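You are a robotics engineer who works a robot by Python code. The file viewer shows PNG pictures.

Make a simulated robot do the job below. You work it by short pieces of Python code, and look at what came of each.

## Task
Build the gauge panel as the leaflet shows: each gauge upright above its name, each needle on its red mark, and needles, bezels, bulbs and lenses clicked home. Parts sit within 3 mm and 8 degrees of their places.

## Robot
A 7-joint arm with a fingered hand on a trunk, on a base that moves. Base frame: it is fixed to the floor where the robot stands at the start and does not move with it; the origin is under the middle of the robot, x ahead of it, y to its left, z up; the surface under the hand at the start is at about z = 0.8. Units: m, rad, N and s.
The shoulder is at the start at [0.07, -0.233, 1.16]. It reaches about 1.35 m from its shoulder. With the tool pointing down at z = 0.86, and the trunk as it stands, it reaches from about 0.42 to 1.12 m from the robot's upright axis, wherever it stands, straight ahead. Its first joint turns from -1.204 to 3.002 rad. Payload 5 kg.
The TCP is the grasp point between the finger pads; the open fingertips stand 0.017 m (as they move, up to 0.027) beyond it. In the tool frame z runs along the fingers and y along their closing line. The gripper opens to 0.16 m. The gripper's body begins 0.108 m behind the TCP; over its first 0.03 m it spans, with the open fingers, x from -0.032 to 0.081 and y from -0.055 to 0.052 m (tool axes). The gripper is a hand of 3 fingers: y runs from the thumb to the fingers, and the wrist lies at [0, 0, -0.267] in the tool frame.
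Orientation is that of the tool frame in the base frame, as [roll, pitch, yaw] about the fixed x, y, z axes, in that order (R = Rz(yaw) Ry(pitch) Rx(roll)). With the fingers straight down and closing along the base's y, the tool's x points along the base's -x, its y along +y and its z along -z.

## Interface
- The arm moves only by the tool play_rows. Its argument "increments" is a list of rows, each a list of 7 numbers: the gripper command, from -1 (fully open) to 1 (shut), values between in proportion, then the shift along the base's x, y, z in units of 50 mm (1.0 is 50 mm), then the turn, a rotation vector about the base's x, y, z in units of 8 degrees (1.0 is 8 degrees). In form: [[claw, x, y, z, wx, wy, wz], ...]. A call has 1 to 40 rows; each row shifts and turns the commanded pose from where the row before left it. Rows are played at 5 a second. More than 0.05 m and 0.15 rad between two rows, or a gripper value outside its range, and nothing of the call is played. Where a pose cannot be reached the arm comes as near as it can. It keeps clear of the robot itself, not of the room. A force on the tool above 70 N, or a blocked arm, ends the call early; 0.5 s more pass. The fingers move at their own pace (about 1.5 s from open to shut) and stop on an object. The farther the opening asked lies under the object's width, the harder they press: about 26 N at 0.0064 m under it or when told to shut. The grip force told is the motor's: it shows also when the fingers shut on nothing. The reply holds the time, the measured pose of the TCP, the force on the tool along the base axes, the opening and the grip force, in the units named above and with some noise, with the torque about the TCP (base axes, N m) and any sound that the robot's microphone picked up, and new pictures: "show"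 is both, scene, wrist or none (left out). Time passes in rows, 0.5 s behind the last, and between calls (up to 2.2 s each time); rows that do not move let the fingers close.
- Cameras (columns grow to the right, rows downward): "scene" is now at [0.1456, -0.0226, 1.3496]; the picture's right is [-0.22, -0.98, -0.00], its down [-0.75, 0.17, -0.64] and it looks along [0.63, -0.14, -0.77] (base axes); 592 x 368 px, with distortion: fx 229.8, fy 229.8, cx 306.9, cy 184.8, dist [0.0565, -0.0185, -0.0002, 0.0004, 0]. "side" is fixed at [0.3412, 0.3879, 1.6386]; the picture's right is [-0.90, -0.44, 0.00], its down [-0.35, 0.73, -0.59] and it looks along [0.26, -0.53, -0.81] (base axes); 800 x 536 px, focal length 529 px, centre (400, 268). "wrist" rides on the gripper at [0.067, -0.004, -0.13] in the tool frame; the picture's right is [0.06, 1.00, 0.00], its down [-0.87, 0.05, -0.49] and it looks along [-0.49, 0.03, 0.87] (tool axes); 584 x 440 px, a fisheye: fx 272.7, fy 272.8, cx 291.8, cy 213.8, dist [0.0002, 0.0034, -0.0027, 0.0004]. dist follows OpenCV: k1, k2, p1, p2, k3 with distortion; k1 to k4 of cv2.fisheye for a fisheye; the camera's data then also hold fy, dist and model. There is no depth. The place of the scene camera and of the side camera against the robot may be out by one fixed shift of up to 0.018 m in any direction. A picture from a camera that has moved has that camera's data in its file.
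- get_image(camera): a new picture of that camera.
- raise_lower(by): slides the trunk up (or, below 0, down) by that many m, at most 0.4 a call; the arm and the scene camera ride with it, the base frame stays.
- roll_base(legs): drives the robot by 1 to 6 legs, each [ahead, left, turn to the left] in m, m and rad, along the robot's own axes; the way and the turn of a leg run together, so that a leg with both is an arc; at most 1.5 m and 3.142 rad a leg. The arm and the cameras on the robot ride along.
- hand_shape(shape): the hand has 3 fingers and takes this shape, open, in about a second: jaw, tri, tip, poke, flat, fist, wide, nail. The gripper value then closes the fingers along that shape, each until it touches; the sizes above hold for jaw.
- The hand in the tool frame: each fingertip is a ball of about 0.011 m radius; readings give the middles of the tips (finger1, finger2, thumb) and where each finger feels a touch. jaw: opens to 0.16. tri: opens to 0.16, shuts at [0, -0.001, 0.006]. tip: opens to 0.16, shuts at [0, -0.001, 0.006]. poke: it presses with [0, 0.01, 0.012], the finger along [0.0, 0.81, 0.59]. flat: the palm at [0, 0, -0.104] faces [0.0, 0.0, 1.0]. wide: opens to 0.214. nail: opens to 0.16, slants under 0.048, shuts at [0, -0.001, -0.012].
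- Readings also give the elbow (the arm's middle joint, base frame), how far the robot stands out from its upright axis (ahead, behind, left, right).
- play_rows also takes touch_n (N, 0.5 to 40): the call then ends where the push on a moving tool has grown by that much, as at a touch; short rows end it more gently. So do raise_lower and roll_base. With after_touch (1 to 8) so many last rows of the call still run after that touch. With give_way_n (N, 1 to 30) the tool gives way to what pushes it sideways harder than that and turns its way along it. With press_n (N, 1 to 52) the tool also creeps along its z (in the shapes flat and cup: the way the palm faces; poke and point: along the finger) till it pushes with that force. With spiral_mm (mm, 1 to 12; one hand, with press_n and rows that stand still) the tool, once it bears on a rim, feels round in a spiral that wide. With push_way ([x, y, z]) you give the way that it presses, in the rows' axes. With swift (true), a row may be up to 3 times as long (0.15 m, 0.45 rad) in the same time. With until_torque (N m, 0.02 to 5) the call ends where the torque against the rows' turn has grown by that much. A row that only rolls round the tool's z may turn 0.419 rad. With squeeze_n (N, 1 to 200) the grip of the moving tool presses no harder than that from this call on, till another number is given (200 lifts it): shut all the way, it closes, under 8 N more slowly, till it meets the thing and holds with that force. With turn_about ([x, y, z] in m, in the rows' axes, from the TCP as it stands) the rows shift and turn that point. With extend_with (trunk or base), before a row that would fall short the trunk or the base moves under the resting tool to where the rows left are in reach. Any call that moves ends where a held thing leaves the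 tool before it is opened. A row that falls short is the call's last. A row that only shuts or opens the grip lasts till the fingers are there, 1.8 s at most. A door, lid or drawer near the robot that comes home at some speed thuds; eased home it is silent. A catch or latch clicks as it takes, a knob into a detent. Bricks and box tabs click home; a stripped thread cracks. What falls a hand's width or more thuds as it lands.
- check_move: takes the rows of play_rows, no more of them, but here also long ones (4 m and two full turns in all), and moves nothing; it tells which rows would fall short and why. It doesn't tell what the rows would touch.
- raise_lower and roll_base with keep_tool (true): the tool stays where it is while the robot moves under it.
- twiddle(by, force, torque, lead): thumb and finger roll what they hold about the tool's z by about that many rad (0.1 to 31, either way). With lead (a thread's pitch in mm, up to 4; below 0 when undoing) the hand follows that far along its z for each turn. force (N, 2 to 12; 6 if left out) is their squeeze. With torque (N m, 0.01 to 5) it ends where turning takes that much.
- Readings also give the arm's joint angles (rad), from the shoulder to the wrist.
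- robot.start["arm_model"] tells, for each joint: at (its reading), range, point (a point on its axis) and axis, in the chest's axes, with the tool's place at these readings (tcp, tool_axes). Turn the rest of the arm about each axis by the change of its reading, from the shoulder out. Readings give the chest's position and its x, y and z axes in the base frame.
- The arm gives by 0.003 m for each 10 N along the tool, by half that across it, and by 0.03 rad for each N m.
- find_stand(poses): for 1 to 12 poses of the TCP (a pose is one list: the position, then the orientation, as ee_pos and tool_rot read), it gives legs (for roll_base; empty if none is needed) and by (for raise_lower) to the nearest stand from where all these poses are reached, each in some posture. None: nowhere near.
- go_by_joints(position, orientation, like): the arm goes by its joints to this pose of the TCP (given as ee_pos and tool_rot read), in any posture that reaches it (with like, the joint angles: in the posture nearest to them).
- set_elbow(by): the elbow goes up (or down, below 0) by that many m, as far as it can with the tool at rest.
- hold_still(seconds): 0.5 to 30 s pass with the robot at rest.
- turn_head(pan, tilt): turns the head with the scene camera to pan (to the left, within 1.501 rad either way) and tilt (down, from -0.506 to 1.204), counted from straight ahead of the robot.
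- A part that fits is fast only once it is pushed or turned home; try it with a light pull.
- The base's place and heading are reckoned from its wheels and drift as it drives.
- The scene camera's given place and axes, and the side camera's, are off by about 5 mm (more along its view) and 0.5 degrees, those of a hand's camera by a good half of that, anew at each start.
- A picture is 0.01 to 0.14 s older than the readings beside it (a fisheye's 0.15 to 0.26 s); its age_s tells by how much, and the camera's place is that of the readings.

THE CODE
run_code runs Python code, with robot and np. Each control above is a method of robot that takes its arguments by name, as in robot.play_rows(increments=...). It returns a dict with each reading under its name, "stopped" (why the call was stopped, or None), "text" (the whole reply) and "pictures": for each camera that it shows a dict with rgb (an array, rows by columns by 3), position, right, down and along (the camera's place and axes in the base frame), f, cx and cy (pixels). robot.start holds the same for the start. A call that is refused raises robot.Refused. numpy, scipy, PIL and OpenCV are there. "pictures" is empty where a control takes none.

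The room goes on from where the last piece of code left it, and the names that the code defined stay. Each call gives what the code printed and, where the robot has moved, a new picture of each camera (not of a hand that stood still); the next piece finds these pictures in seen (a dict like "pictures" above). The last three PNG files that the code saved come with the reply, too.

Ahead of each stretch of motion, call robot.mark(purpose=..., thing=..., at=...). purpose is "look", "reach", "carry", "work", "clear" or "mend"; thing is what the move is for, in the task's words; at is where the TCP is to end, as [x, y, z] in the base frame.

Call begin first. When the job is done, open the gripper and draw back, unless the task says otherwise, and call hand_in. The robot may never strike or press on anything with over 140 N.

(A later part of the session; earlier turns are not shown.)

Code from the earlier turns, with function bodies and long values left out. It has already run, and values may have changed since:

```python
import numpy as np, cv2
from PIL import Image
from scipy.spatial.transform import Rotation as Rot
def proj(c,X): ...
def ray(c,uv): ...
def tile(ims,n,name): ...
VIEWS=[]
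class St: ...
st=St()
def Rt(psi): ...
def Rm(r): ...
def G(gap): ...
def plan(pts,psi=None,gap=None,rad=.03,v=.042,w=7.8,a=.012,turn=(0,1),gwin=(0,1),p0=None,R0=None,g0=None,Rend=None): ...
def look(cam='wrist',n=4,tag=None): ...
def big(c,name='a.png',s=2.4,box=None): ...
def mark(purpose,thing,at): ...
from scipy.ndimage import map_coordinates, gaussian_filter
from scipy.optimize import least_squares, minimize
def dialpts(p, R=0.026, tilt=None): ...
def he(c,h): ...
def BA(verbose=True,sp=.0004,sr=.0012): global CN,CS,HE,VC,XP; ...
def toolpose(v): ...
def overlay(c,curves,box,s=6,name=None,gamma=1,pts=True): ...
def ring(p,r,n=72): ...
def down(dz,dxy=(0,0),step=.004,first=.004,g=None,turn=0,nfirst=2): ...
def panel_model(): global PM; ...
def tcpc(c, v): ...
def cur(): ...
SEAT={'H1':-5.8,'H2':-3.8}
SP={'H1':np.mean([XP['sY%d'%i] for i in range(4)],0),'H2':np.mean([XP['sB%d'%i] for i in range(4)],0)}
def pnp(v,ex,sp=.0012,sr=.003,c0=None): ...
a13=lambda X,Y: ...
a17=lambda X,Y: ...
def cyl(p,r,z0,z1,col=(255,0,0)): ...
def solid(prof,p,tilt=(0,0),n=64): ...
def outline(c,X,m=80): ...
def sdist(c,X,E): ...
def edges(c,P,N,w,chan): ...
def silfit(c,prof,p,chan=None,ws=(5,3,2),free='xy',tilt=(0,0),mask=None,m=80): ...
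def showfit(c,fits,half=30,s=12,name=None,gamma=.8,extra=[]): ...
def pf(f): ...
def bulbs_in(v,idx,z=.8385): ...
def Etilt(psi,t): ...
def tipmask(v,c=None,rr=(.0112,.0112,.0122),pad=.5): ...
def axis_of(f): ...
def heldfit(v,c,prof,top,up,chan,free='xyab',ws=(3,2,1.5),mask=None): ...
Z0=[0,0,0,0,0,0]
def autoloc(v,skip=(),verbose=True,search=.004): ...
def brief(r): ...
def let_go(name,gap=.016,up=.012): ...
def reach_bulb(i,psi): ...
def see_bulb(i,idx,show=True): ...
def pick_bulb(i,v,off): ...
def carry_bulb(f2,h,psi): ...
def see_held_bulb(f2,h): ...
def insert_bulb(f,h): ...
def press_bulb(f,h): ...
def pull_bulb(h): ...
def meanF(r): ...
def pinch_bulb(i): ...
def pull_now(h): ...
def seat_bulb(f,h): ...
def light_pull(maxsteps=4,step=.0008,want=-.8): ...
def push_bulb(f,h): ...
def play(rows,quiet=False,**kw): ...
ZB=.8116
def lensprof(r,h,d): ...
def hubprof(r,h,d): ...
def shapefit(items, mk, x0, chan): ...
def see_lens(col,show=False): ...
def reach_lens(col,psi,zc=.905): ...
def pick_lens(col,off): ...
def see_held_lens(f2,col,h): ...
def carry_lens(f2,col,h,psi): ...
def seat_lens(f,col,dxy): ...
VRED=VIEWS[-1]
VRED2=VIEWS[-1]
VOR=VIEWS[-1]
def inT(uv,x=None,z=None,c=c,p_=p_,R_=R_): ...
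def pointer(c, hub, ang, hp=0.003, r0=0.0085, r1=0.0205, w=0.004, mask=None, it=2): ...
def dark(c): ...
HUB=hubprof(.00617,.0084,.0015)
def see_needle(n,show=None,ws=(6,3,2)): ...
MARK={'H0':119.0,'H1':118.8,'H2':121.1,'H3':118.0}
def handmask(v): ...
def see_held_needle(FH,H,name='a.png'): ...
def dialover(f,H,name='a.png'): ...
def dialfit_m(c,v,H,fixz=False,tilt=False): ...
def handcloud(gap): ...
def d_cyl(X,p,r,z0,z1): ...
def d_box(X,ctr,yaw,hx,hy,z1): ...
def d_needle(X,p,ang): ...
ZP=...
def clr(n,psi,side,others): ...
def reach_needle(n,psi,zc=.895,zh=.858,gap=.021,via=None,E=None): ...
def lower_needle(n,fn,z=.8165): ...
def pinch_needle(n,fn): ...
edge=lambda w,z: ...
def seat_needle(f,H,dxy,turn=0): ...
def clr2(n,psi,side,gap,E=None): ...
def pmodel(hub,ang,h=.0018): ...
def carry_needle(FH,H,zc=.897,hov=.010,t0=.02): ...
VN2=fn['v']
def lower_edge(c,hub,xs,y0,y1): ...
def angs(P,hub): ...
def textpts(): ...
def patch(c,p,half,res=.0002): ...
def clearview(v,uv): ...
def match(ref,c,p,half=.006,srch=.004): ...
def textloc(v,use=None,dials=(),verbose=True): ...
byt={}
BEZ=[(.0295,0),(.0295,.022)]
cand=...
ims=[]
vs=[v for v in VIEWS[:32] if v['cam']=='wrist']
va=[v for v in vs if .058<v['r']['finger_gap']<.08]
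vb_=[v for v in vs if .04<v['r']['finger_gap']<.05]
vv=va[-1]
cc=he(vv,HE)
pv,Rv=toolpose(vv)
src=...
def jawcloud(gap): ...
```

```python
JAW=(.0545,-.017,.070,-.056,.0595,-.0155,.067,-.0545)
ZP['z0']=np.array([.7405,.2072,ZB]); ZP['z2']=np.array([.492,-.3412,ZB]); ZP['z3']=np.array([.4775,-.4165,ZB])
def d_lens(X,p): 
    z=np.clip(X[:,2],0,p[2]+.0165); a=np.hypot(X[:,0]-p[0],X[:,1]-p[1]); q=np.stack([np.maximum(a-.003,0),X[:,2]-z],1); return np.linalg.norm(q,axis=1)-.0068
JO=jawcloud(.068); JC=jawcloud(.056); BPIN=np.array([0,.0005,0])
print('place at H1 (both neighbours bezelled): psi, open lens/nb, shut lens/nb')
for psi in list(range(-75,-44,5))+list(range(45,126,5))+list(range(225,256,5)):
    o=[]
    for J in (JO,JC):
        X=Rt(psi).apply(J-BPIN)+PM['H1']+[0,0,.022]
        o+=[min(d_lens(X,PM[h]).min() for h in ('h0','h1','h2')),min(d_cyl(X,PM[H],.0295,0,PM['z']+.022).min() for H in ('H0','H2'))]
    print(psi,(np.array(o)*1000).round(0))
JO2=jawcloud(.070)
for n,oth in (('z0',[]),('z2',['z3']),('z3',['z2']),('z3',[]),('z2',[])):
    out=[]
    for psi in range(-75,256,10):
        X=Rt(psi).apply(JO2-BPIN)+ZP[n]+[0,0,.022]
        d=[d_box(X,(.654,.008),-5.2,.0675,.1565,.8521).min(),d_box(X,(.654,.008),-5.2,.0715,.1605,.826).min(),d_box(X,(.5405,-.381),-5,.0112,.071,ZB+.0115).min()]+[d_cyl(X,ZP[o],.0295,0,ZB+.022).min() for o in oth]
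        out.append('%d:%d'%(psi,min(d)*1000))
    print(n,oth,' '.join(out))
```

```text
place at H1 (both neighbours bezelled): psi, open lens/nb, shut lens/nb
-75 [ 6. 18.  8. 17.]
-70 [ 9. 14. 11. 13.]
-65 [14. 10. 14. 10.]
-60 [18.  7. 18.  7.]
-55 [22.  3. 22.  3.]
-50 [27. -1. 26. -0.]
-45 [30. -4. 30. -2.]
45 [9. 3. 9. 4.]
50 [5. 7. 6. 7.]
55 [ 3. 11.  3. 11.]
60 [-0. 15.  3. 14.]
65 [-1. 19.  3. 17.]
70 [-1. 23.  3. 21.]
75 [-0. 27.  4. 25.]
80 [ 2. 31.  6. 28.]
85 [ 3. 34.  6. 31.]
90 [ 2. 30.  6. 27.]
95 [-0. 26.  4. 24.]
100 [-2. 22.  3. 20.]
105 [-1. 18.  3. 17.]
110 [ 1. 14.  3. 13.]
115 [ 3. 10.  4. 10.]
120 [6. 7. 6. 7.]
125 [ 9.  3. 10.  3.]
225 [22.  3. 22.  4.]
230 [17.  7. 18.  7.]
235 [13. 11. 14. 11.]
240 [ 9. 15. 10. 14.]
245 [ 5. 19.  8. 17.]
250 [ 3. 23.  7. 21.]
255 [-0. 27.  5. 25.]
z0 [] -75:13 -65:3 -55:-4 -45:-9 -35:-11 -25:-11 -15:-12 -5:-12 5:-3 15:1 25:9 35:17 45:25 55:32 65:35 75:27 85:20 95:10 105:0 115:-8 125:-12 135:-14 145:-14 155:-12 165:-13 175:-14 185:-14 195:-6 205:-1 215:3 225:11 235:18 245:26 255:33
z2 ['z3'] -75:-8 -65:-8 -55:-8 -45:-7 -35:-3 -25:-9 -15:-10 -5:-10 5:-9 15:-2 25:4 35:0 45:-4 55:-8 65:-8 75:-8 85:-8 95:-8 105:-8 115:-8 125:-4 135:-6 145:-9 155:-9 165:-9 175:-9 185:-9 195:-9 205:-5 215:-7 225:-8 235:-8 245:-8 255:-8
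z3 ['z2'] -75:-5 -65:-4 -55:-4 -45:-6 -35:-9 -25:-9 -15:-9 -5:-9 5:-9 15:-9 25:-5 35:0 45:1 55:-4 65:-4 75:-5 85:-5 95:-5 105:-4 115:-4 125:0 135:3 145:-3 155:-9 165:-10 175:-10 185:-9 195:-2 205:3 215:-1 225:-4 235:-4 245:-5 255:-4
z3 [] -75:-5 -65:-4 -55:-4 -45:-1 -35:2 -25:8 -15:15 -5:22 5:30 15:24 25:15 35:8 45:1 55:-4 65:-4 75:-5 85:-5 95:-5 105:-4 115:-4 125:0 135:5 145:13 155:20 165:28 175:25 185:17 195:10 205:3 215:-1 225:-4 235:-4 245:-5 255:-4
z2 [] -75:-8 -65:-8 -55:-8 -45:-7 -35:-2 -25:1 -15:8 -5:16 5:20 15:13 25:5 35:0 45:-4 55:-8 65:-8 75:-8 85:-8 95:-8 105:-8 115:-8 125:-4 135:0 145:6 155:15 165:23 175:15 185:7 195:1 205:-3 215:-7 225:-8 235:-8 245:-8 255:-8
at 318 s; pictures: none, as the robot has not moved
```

```python
src='''
RB=.0281; HB=.022
def rimfit(c,p,R=None,free='xy',tilt=(0,0),M=None,ws=(.005,.0025,.0018),n=90,ch=(0,0,1)):
    q=np.array([*p,*tilt,R or RB]); idx=[{'x':0,'y':1,'z':2,'a':3,'b':4,'r':5}[k] for k in free]; img=c['rgb'].astype(np.float32)@np.array(ch,np.float32)
    an=np.linspace(0,2*np.pi,n,endpoint=False); D=np.stack([np.cos(an),np.sin(an),0*an],1)
    for w in ws:
        T=Rot.from_rotvec([q[3],q[4],0]); ts=np.arange(-w-.003,w+.00301,.0001); X=q[:3]+T.apply(D)[:,None]*(q[5]+ts)[None,:,None]
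        uv=proj(c,X.reshape(-1,3)); V=map_coordinates(img,[uv[:,1],uv[:,0]],order=1,mode='nearest').reshape(n,-1)
        G_=gaussian_filter(V,(0,2.5),order=(0,1),mode='nearest'); up=np.maximum(G_[:,18:-42],0); dn=np.maximum(-G_[:,42:-18],0); S=np.sqrt(up*dn); tt=ts[30:-30]
        j=S.argmax(1); sm=S.max(1); wt=np.maximum(S-.6*sm[:,None],0)*(np.abs(np.arange(len(tt))[None]-j[:,None])<8); t=(wt*tt).sum(1)/np.maximum(wt.sum(1),1e-9)
        E=proj(c,q[:3]+T.apply(D)*(q[5]+t)[:,None]); ok=(j>0)&(j<len(tt)-1)&(sm>.6)&(E[:,0]>2)&(E[:,0]<581)&(E[:,1]>2)&(E[:,1]<437)
        if M is not None: u=np.clip(np.round(E).astype(int),0,[583,439]); ok&=~M[u[:,1],u[:,0]]
        E=E[ok]; d=ray(c,E)
        def f(x):
            qq=q.copy();qq[idx]=x; nz=Rot.from_rotvec([qq[3],qq[4],0]).apply([0,0,1]); s_=((qq[:3]-c['position'])@nz)/(d@nz)
            return (np.linalg.norm(c['position']+d*s_[:,None]-qq[:3],axis=1)-qq[5])*1000
        s=least_squares(f,q[idx],loss='cauchy',f_scale=.15,x_scale=np.array([.001,.001,.001,.03,.03,.001])[idx]); q[idx]=s.x
    return dict(p=q[:3].copy(),tilt=q[3:5].copy(),R=q[5],med=round(float(np.median(np.abs(s.fun))),3),n=len(E),E=E)
def showrim(c,f,half=85,s=5,name=None,gamma=.7,extra=[]):
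    T=Rot.from_rotvec([*f['tilt'],0]); mk=lambda r,z:f['p']+T.apply(ring([0,0,z],r,60)); u=proj(c,f['p']-[0,0,.008])[0].round().astype(int); x0=int(np.clip(u[0]-half,0,584-2*half)); y0=int(np.clip(u[1]-half,0,440-2*half))
    im=overlay(c,[(mk(f['R'],0),(255,0,0)),(mk(f['R']+.0012,-HB),(255,0,255))]+extra,(x0,y0,x0+2*half,y0+2*half),s,None,gamma)
    for u in (f['E']-[x0,y0]+.5)*s-.5: cv2.circle(im,(int(round(u[0])),int(round(u[1]))),1,(0,255,0),-1)
    if name: Image.fromarray(im).save(name)
    return im
'''
open('/workdir/runs/start0/lib14.py','a').write(src); exec(src)
ims=[]
cand=[('z0',VRED),('z0',VRED2),('z1',VRED),('z1',VRED2),('z3',VN2),('z3',VIEWS[66]),('z2',VIEWS[66]),('z2',VIEWS[28]),('z3',VIEWS[67])]
for n,vv in cand:
    cc=he(vv,HE); ff=rimfit(cc,ZP[n]+[0,0,HB],free='xyr',M=handmask(vv)); print(n,vv['tag'],(ff['p']-ZP[n]).round(4),round(ff['R'],5),ff['med'],ff['n']); ims.append(showrim(cc,ff,60,4))
tile(ims,3,'a.png')
```

```text
z0 red [0.0005 0.0003 0.022 ] 0.02846 0.113 90
z0 heldlens [ 0.0013 -0.0001  0.022 ] 0.02832 0.088 88
z1 red [0.0001 0.0001 0.022 ] 0.02841 0.166 90
z1 heldlens [ 0.0014 -0.0003  0.022 ] 0.02793 0.19 81
z3 n2 [-0.0004  0.0029  0.022 ] 0.02812 0.178 72
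z3 bulb3 [0.0002 0.0008 0.022 ] 0.0287 0.068 90
z2 bulb3 [0.0003 0.0013 0.022 ] 0.02866 0.067 66
z2 hoverb0 [ 0.0029 -0.0002  0.022 ] 0.02897 0.056 90
z3 bulb3 [0.001  0.0005 0.022 ] 0.02848 0.048 90
at 318 s; pictures: a.png
```

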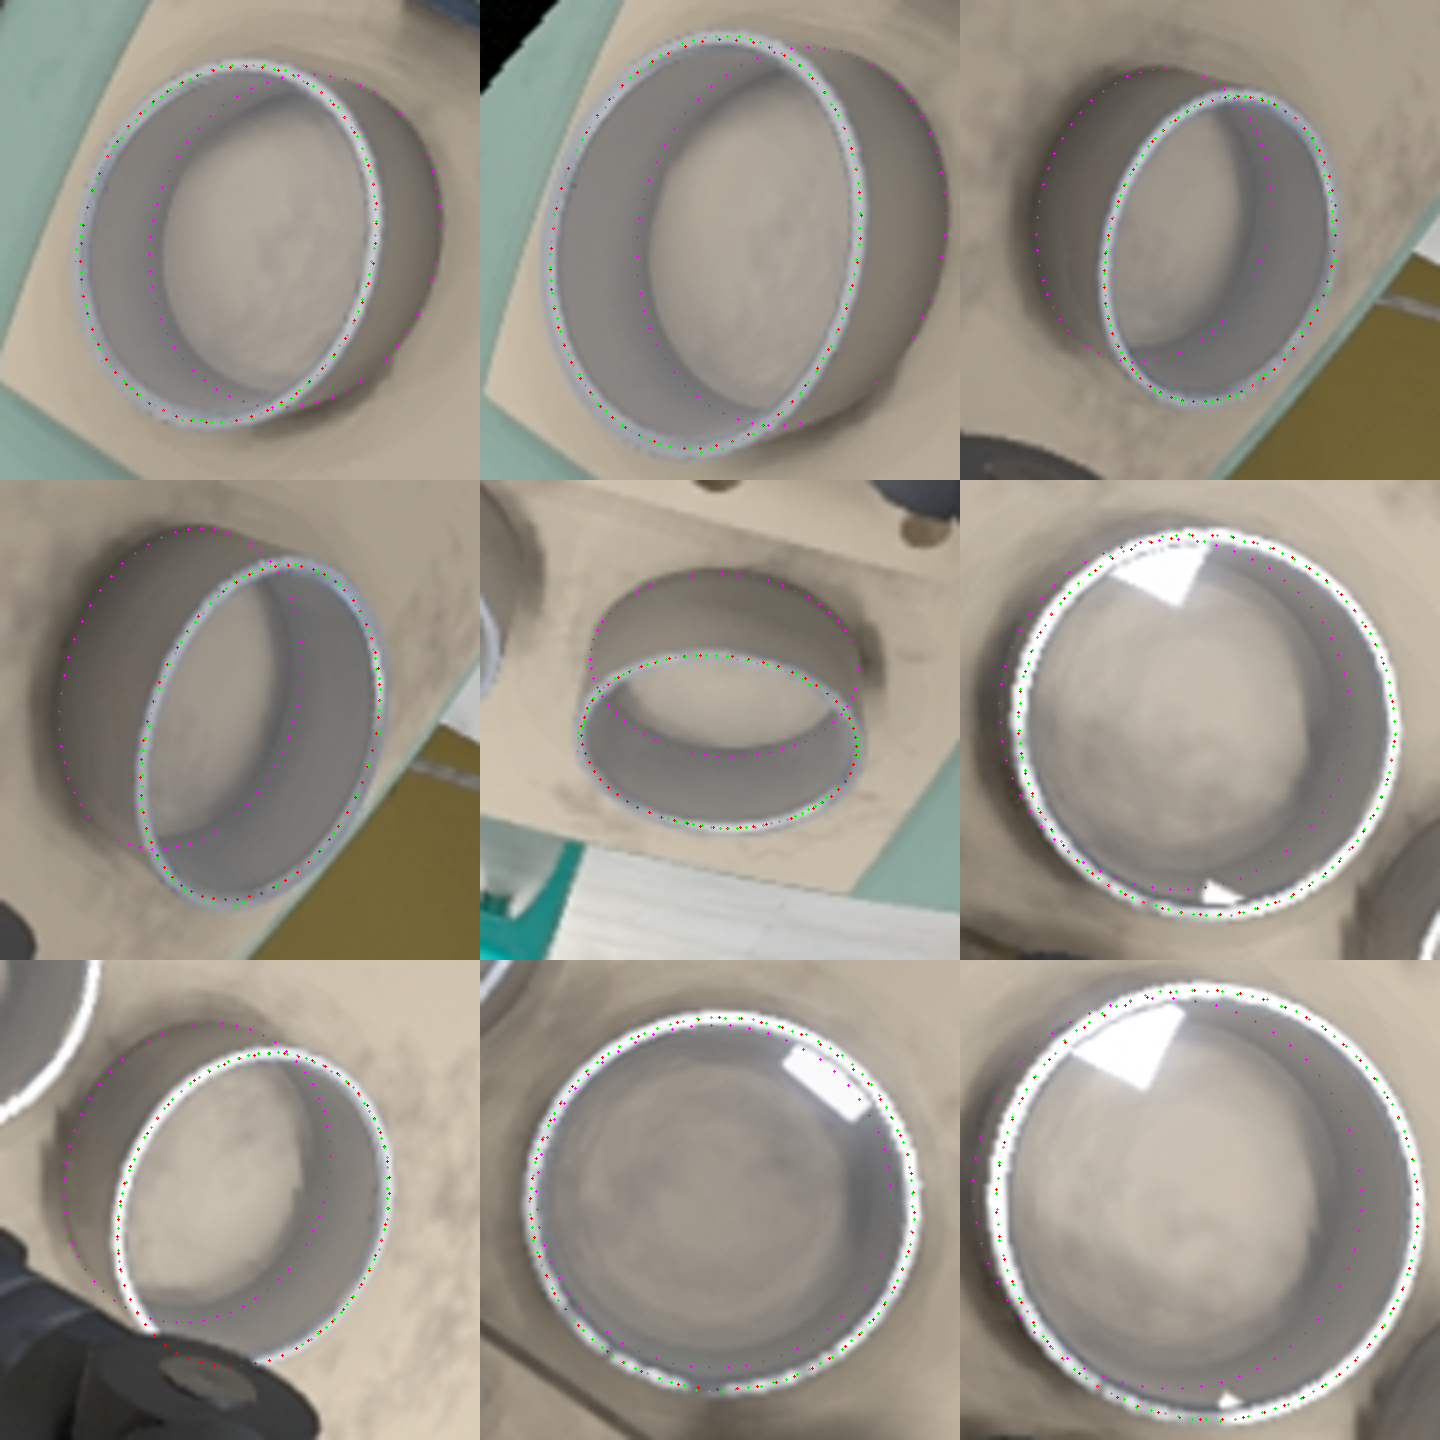

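```python
RB=.0284; HB=.0222
ZP['z2']=np.array([.4926,-.3402,ZB]); ZP['z3']=np.array([.478,-.4157,ZB]); ZP['z0']=np.array([.7412,.2073,ZB]); ZP['z1']=np.array([.5095,.125,ZB])
for g in (.066,.070):
  J=jawcloud(g)
  for dy in (0,.002):
    out=[]
    for psi in range(18,40,3):
        X=Rt(psi).apply(J-[0,.0005+dy,0])+ZP['z2']+[0,0,.022]
        out.append('%d: rack %.1f z3 %.1f own %.1f'%(psi,1000*d_box(X,(.5405,-.381),-5,.0112,.071,ZB+.0115).min(),1000*d_cyl(X,ZP['z3'],.0297,0,ZB+.0222).min(),1000*d_cyl(X,ZP['z2'],.0297,0,ZB+.0222).min()))
    print(g,dy,' | '.join(out))
def ee(p,psi): return [float(x) for x in p]+[float(x) for x in Rt(psi).as_euler('xyz')]
print(robot.find_stand(poses=[ee(ZP['z2']+[0,0,.022],27),ee(ZP['z3']+[0,0,.022],-10),ee(ZP['z1']+[0,0,.022],-45),ee(ZP['z0']+[0,0,.022],45),ee(PM['H3']+[0,0,.022],-58),ee(PM['H1']+[0,0,.022],-62)])['text'])
print([l for l in st.r['text'].split('\n') if l.startswith('joint')])
```

```text
0.066 0 18: rack 11.4 z3 0.4 own 4.5 | 21: rack 9.2 z3 2.7 own 4.5 | 24: rack 6.9 z3 3.7 own 4.5 | 27: rack 4.6 z3 5.7 own 4.5 | 30: rack 2.5 z3 8.1 own 4.5 | 33: rack 1.1 z3 10.8 own 4.5 | 36: rack -0.6 z3 13.5 own 4.5 | 39: rack -2.5 z3 16.2 own 4.5
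0.066 0.002 18: rack 10.7 z3 -0.4 own 2.6 | 21: rack 8.3 z3 1.9 own 2.6 | 24: rack 6.0 z3 3.4 own 2.6 | 27: rack 3.6 z3 5.4 own 2.6 | 30: rack 1.7 z3 8.0 own 2.6 | 33: rack 0.1 z3 10.8 own 2.6 | 36: rack -1.9 z3 13.5 own 2.6 | 39: rack -3.9 z3 16.2 own 2.6
0.07 0 18: rack 10.7 z3 -0.4 own 6.4 | 21: rack 8.3 z3 1.9 own 6.4 | 24: rack 6.0 z3 3.4 own 6.4 | 27: rack 3.6 z3 5.4 own 6.4 | 30: rack 1.7 z3 8.0 own 6.4 | 33: rack 0.1 z3 10.8 own 6.4 | 36: rack -1.9 z3 13.5 own 6.4 | 39: rack -3.9 z3 16.2 own 6.4
0.07 0.002 18: rack 9.9 z3 -1.2 own 4.5 | 21: rack 7.5 z3 1.2 own 4.5 | 24: rack 5.1 z3 3.2 own 4.5 | 27: rack 2.7 z3 5.2 own 4.5 | 30: rack 0.9 z3 7.9 own 4.5 | 33: rack -1.0 z3 10.8 own 4.5 | 36: rack -3.2 z3 13.6 own 4.5 | 39: rack -4.5 z3 16.4 own 4.5
legs: []
by: 0.0
['joint angles: [2.016, 0.55, -1.972, 2.059, -1.257, 0.26, 1.339]', "joints allow a turn about the tool's z of: [1.571, -4.363]"]
at 318 s; pictures: scene, wrist, side
```

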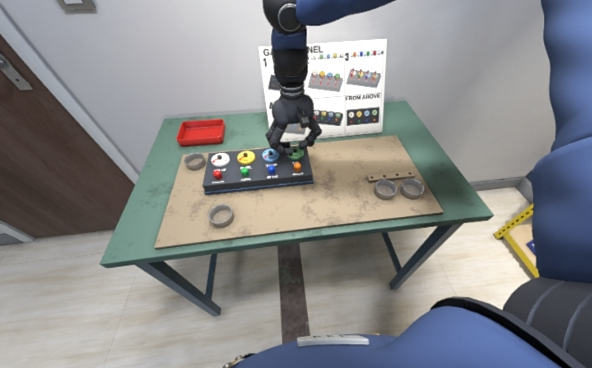

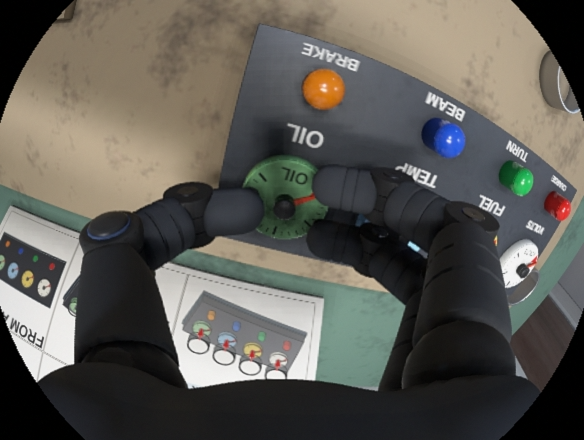

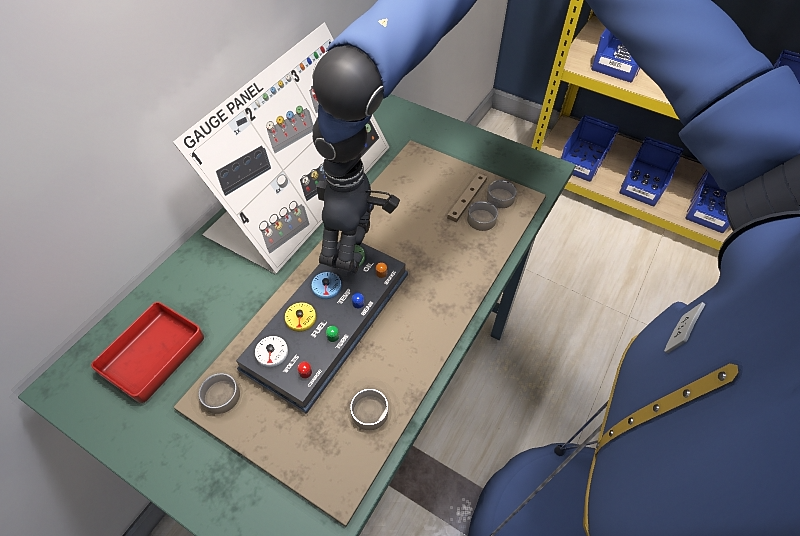

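```python
src='''
BPIN=np.array([.0004,.0005,0]); ZBP=.8338
def jawmask(v):
    c0=he(v,HE); p,R=toolpose(v); t=v['r']['fingertips']; g=(t[0][1]+t[1][1])/2-t[2][1]-.023
    X=jawcloud(g); X=X[X[:,2]<.018]; uv=np.round(proj(c0,p+X@R.T)).astype(int); m=np.zeros((440,584),np.uint8)
    for u in uv: cv2.circle(m,(int(u[0]),int(u[1])),3,1,-1)
    m=cv2.morphologyEx(m,cv2.MORPH_CLOSE,np.ones((15,15),np.uint8)); m[372:]=1
    yy,xx=np.mgrid[:440,:584]; m[np.hypot(xx-292,yy-214)>285]=1; m[:3]=1;m[-3:]=1;m[:,:3]=1;m[:,-3:]=1
    return m>0
_handmask1=globals().get('_handmask1',handmask)
def handmask(v):
    if v['r']['shape']=='jaw' and v['r'].get('time',0)>318:
        if 'M' not in v: v['M']=jawmask(v)
        return v['M']
    return _handmask1(v)
def see_bezel(n,show='a.png'):
    v=look(tag=n); c=he(v,HE); p_,R_=toolpose(v); z=cur()[2]
    f=rimfit(c,ZP[n]+[0,0,HB+p_[2]-z],M=handmask(v)); f['off']=R_.T@(f['p']-p_); f['v']=v
    g=rimfit(c,f['p'],free='xyz',M=handmask(v),ws=(.0018,))
    print(n,(f['p']-ZP[n]).round(4),f['med'],f['n'],'in tool',f['off'],'free z',R_.T@(g['p']-p_))
    if show: showrim(c,f,name=show)
    return f
def reach_bezel(n,psi,zc=.912,zh=.862,gap=.068,rise=True):
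    p0=cur(); tgt=ZP[n]-Rt(psi).apply(BPIN); tgt[2]=zh; d=(tgt-p0)[:2]; d=d/np.linalg.norm(d)*.004
    pts=([[p0[0]+d[0]*.3,p0[1]+d[1]*.3,max(zc,p0[2]+.004)]] if rise else [])+[[tgt[0]-d[0],tgt[1]-d[1],zc],tgt]
    rows=plan(pts,psi=psi,gap=gap,rad=.018,p0=p0,turn=(.012 if rise else 0,-.012),gwin=(0,.7))
    mark('reach','bezel',[tgt[0],tgt[1],ZBP]); print(len(rows)); play(rows)
    return see_bezel(n)
'''
open('/workdir/runs/start0/lib14.py','a').write(src); exec(src)
p0=cur(); tgt=np.array([p0[0]-.008,p0[1]-.010,.914])
mark('clear','needle',tgt)
play(plan([[p0[0],p0[1],.9],tgt],rad=.008,p0=p0,Rend=np.zeros(3)),quiet=True)
mark('reach','bezel',ZP['z2']+[0,0,.0222])
r=robot.hand_shape(shape='jaw'); st.r=r; st.g=-1.
fz=reach_bezel('z2',26,rise=False,gap=.067)
v=fz['v']; Image.fromarray(np.where(handmask(v)[...,None],v['rgb']//2+np.array([90,0,0],np.uint8),v['rgb'])).resize((1168,880)).save('b.png')
```

```text
11
t 322.2 pos [0.4935, -0.339, 0.8623] psi 25.5 tilt [0.  0.1] F [0.0, -0.2, 0.7] gap 0.0652 grip 0.0 
z2 [ 0.0017 -0.0004  0.0222] 0.591 89 in tool [ 0.0004 -0.0008  0.0285] free z [ 0.0022 -0.0005  0.0255]
at 322 s; pictures: scene, wrist, side, a.png, b.png
```

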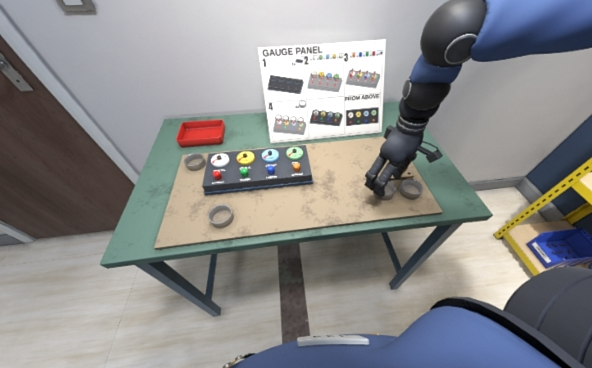

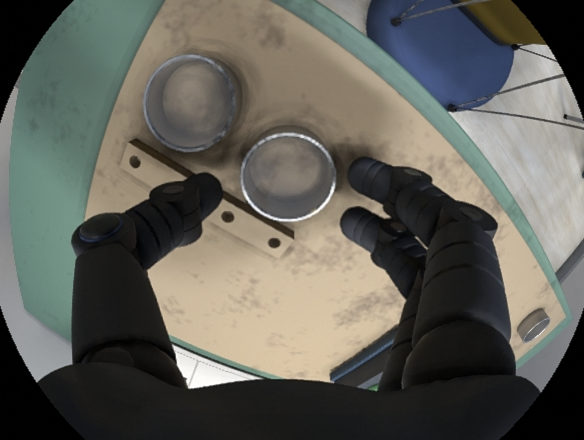

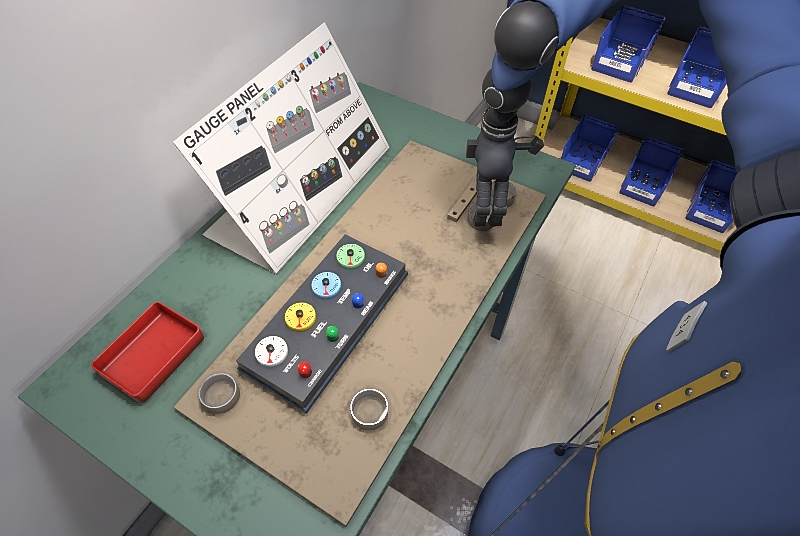

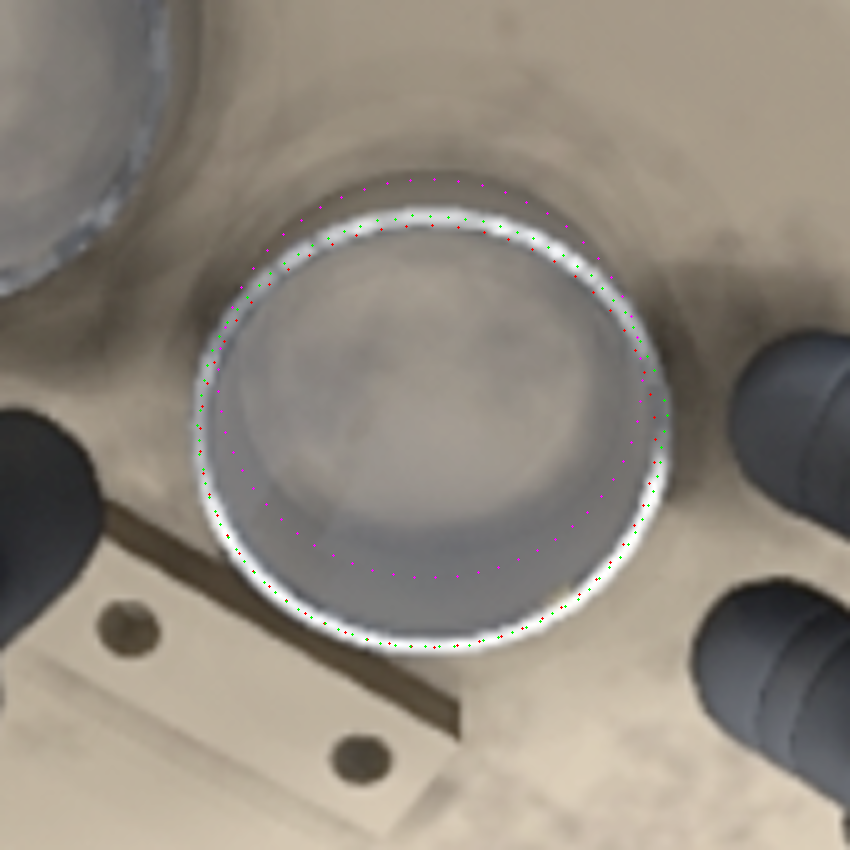

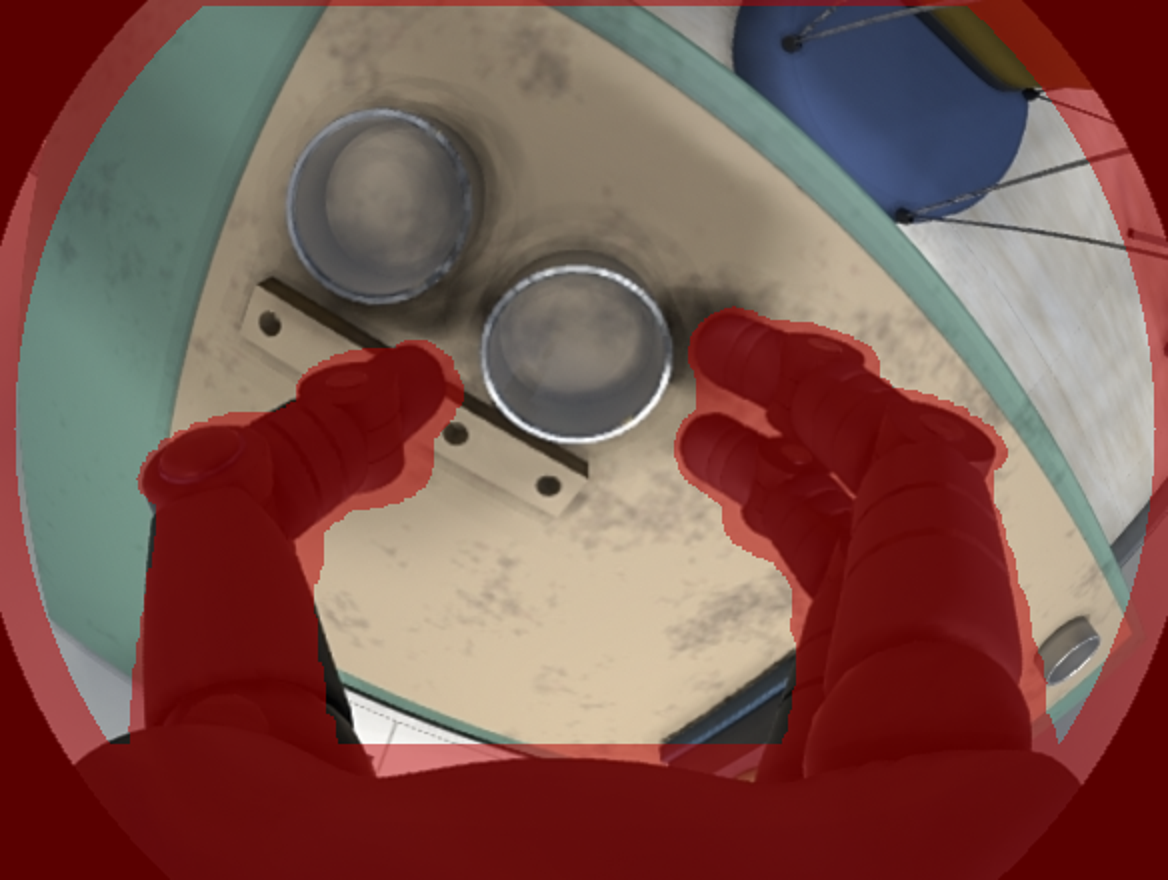

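```python
v=fz['v']; c=he(v,HE); p_,R_=toolpose(v); print(p_,cur())
for h in (.022,.023,.024):
    a=rimfit(c,ZP['z2']+[0,0,h],free='xyr',M=handmask(v)); b=rimfit(c,ZP['z3']+[0,0,h],free='xyr',M=handmask(v))
    print(h,a['p'],round(a['R'],5),a['med'],'tool',R_.T@(a['p']-p_),'|',b['p'],round(b['R'],5),b['med'])
a=rimfit(c,ZP['z2']+[0,0,.023],free='xyr',M=handmask(v)); b=rimfit(c,ZP['z3']+[0,0,.023],free='xyr',M=handmask(v))
cs,sn=np.cos(np.radians(-5)),np.sin(np.radians(-5))
rk=np.array([[.5405+u*cs-w*sn,-.381+u*sn+w*cs,z] for u in (-.0112,.0112) for w in np.linspace(-.071,.071,40) for z in (ZB+.0112,)])
overlay(c,[(rk,(0,255,255)),(ring(a['p']-[0,0,.023],a['R']+.0012,60),(255,0,255)),(ring(b['p']-[0,0,.023],b['R']+.0012,60),(255,0,255))],(110,40,350,270),5,'a.png',.7)
```

```text
[ 0.4943 -0.3397  0.8624] [ 0.494  -0.3394  0.8623]
0.022 [ 0.4937 -0.3405  0.8336] 0.029 0.064 tool [ 0.0009 -0.0005  0.0288] | [ 0.4791 -0.4167  0.8336] 0.02906 0.135
0.023 [ 0.4934 -0.3407  0.8346] 0.02882 0.061 tool [ 0.0013 -0.0005  0.0278] | [ 0.4789 -0.4164  0.8346] 0.02888 0.135
0.024 [ 0.493  -0.3409  0.8356] 0.02863 0.059 tool [ 0.0017 -0.0005  0.0268] | [ 0.4786 -0.4161  0.8356] 0.02868 0.145
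at 322 s; pictures: a.png
```

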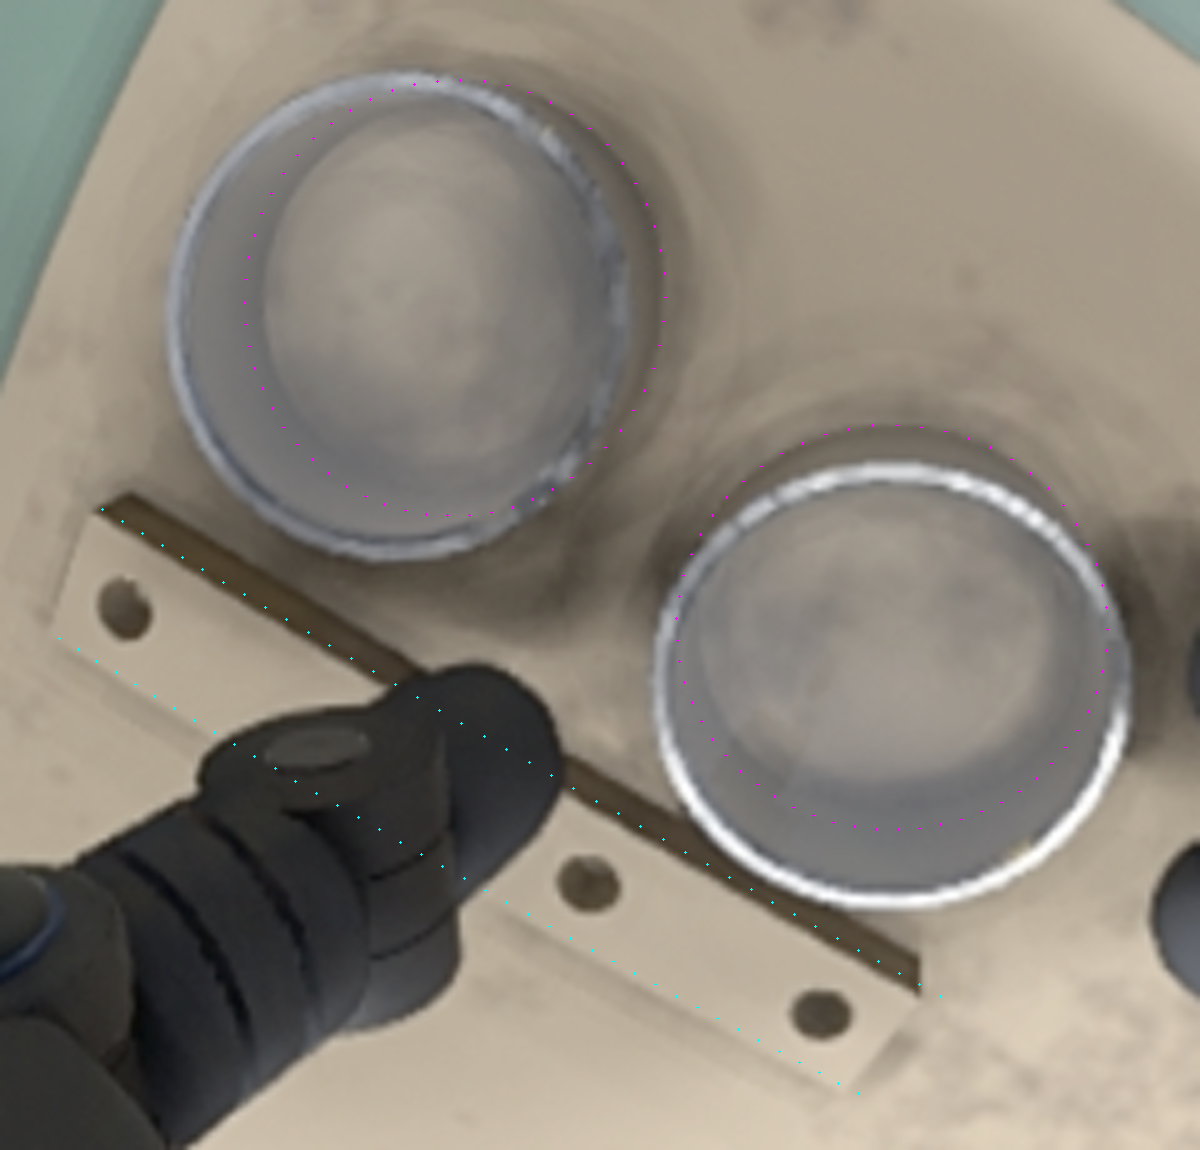

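```python
src='''
RB=.0287; HB=.023
def see_bezel(n,show='a.png'):
    v=look(tag=n); c=he(v,HE); p_,R_=toolpose(v); z=cur()[2]
    f=rimfit(c,ZP[n]+[0,0,HB+p_[2]-z],free='xyr',M=handmask(v)); f['off']=R_.T@(f['p']-p_); f['v']=v
    print(n,(f['p']-ZP[n]).round(4),'R %.5f'%f['R'],f['med'],f['n'],'in tool',f['off'])
    if show: showrim(c,f,name=show)
    return f
def pick_bezel(n,fz,sq=10):
    R=Rm(st.r); e=(R.apply(fz['off'])-R.apply([*BPIN[:2],0]))[:2]
    r=play(down(cur()[2]-ZBP,e,step=.005,first=.006),touch_n=2)
    if r['stopped']: return None
    fz=see_bezel(n,None); d=(fz['off']-BPIN)[:2]
    if np.abs(d).max()>.003: return None
    rows=[]
    if np.abs(d).max()>.0013: e=R.apply([*d,0])*.8; rows=[[G(.062),e[0]/.05,e[1]/.05,0,0,0,0]]
    r=play(rows+[[1,*Z0]]*3,squeeze_n=sq)
    v=look(n=6,tag='heldbezel'); c=he(v,HE); p_,R_=toolpose(v)
    f=rimfit(c,p_+R_@np.array([*BPIN[:2],fz['off'][2]]),free='xyr',M=handmask(v),ws=(.003,.002,.0018)); g=rimfit(c,f['p'],R=f['R'],free='xyzab',M=handmask(v),ws=(.0018,))
    f['off']=R_.T@(f['p']-p_); print('held',f['off'],'R %.5f'%f['R'],f['med'],f['n'],'tilted',R_.T@(g['p']-p_),np.degrees(g['tilt']),g['med']); showrim(c,f,name='a.png')
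    f['ok']=r['finger_force']>5 and .05<r['finger_gap']<.062 and '-,' not in r['text'].split('touch: ')[-1].split('\\n')[0]
    return f
'''
open('/workdir/runs/start0/lib14.py','a').write(src); exec(src)
ZP['z2']=np.array([.4934,-.3407,ZB]); ZP['z3']=np.array([.4787,-.4162,ZB])
fz=see_bezel('z2',None)
FB=pick_bezel('z2',fz); print(FB and FB['ok'])
```

```text
z2 [-0.    -0.     0.023] R 0.02881 0.063 89 in tool [ 0.0013 -0.0005  0.0277]
t 324.0 pos [0.4934, -0.3407, 0.8328] psi 25.5 tilt [0.  0.1] F [0.1, 0.4, -0.1] gap 0.0674 grip 0.1 
z2 [-0.0006 -0.0003  0.0232] R 0.02859 0.081 87 in tool [ 0.0016  0.0007 -0.0015]
t 325.7 pos [0.4931, -0.3407, 0.8329] psi 25.5 tilt [0.1 0.2] F [-0.4, -0.1, 0.8] gap 0.0517 grip 10.0 mean force: [-0.06, 0.1, 0.04] | fingertips: [[0.0147, 0.037, 0.0059], [-0.0155, 0.0358, 0.0056], [0.0006, -0.037, 0.0041]] | touch: [[0.0124, 0.0295, 0.0063], [-0.0124, 0.0283, 0.0062], [0.0005, -0.0286, 0.0051]]
held [ 0.0007  0.0008 -0.0015] R 0.02893 0.075 60 tilted [ 0.0006  0.0008 -0.0012] [ 0.0177 -0.4065] 0.056
True
at 326 s; pictures: scene, wrist, side, a.png
```

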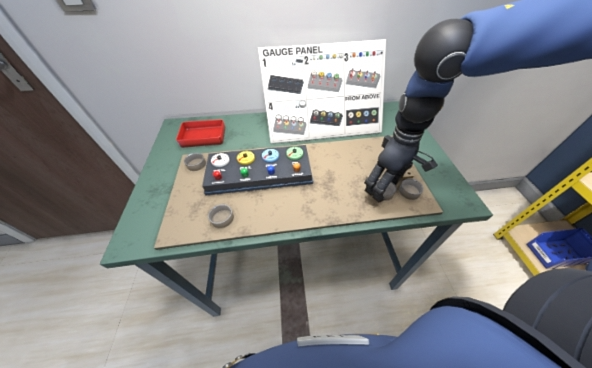

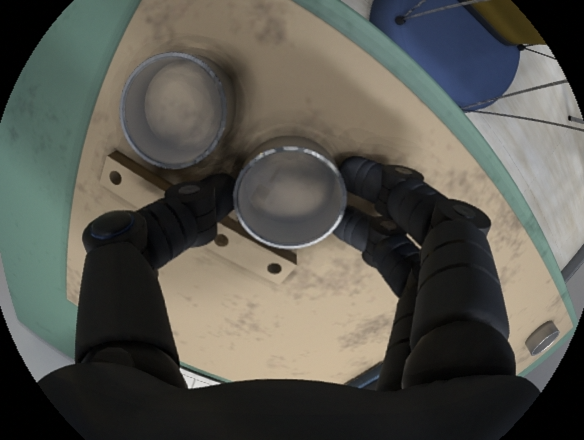

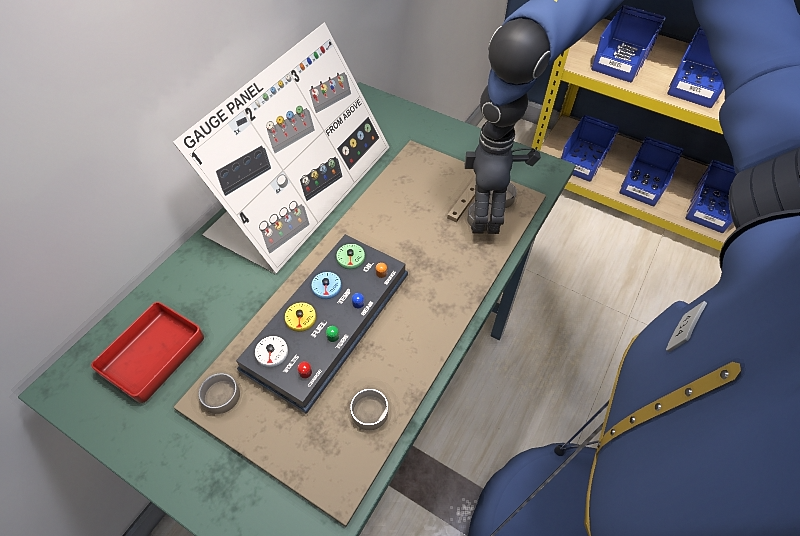

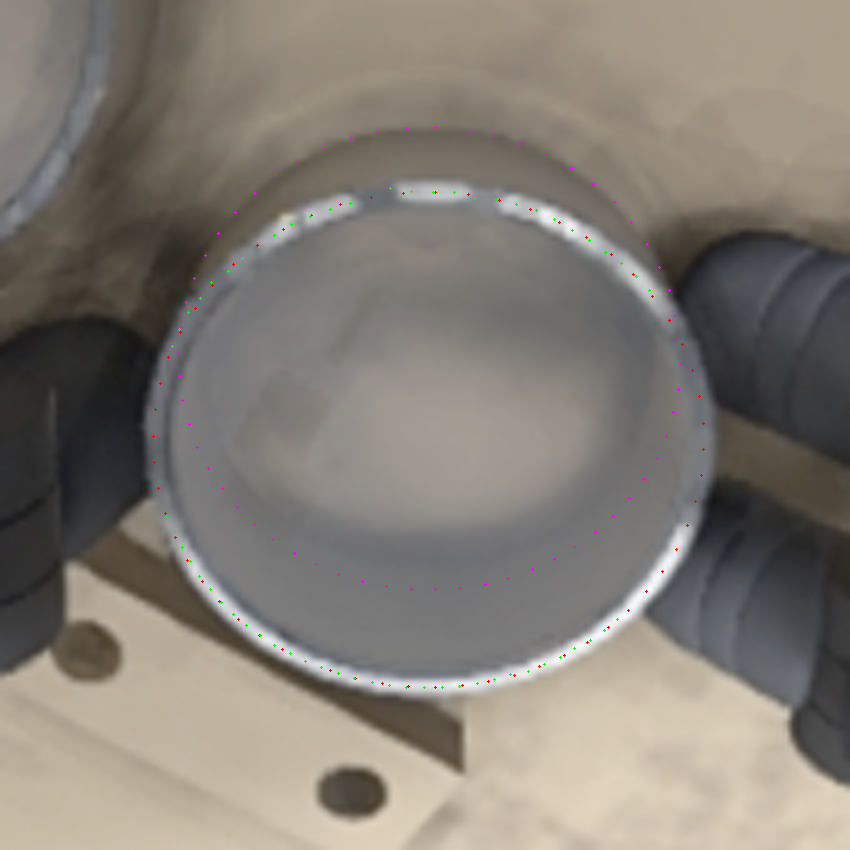

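```python
src='''
def see_held_bezel(FB,H,loc=None):
    v=look(n=6,tag='bez'+H)
    c=loc(v) if loc else autoloc(v); p,R=tcpc(c,v)
    f=rimfit(c,p+R@FB['off'],R=FB['R'],free='xy',M=handmask(v),ws=(.002,.0018)); g=rimfit(c,f['p'],R=FB['R'],free='xyzab',M=handmask(v),ws=(.0018,))
    ax=Rot.from_rotvec([*g['tilt'],0]).apply([0,0,1]); f['d']=f['p']-[0,0,HB]-[*SP[H][:2],PM['z']]
    print('rim in tool',R.T@(f['p']-p),f['med'],f['n'],'| free',R.T@(g['p']-p),np.degrees(g['tilt']).round(1),g['med'])
    print('foot-gauge',f['d'],'free',g['p']-ax*HB-[*SP[H][:2],PM['z']],'gauge-hole',(SP[H]-PM[H])[:2],'tcp-reading',p-cur())
    on,_=dialpts(np.array([*SP[H],SEAT[H]]),.0259); showrim(c,f,name='a.png',s=6,extra=[(ring(SP[H],.0259,60),(0,255,255)),(on,(255,255,0))]); f['c']=c; f['v']=v
    return f
def carry_bezel(FB,H,psi,zc=.917,hov=.0155,t0=.025):
    tgt=np.array([*SP[H][:2],PM['z']+hov+HB])-Rt(psi).apply(FB['off']); p0=cur(); d=(tgt-p0)[:2]; d=d/np.linalg.norm(d)*.002
    rows=plan([[p0[0],p0[1],zc],[tgt[0]-d[0],tgt[1]-d[1],zc],tgt],psi=psi,rad=.013,p0=p0,turn=(t0,-.014),a=.010)
    mark('carry','bezel',tgt-[0,0,hov]); print(len(rows)); return play(rows)
'''
open('/workdir/runs/start0/lib14.py','a').write(src); exec(src)
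r=carry_bezel(FB,'H3',-56)
if not r['stopped']: f=see_held_bezel(FB,'H3')
```

```text
16
t 329.4 pos [0.6683, -0.1089, 0.8905] psi -55.8 tilt [-0.1  0. ] F [-0.2, 0.7, -1.6] gap 0.0515 grip 9.4 fingertips: [[0.0147, 0.037, 0.0059], [-0.0155, 0.0358, 0.0056], [0.0006, -0.037, 0.0041]] | touch: [[0.0128, 0.0286, 0.006], [-0.0116, 0.0276, 0.0062], [0.0001, -0.0282, 0.0045]]
loc ['H1', 'H2', 'H3'] [] [ 0.2 -1.3 -0.6  3.7 -1.   0.8] n 45 med px 0.29 sd mm [0.14 0.08 0.34]
rim in tool [ 0.0007  0.0012 -0.0015] 0.132 46 | free [ 0.001   0.0011 -0.0033] [-1.8 -0.4] 0.087
foot-gauge [ 0.0006 -0.0005  0.0155] free [ 0.0006 -0.001   0.0173] gauge-hole [-0.0003 -0.0002] tcp-reading [ 0.0007 -0.001  -0.001 ]
at 329 s; pictures: scene, wrist, side, a.png
```

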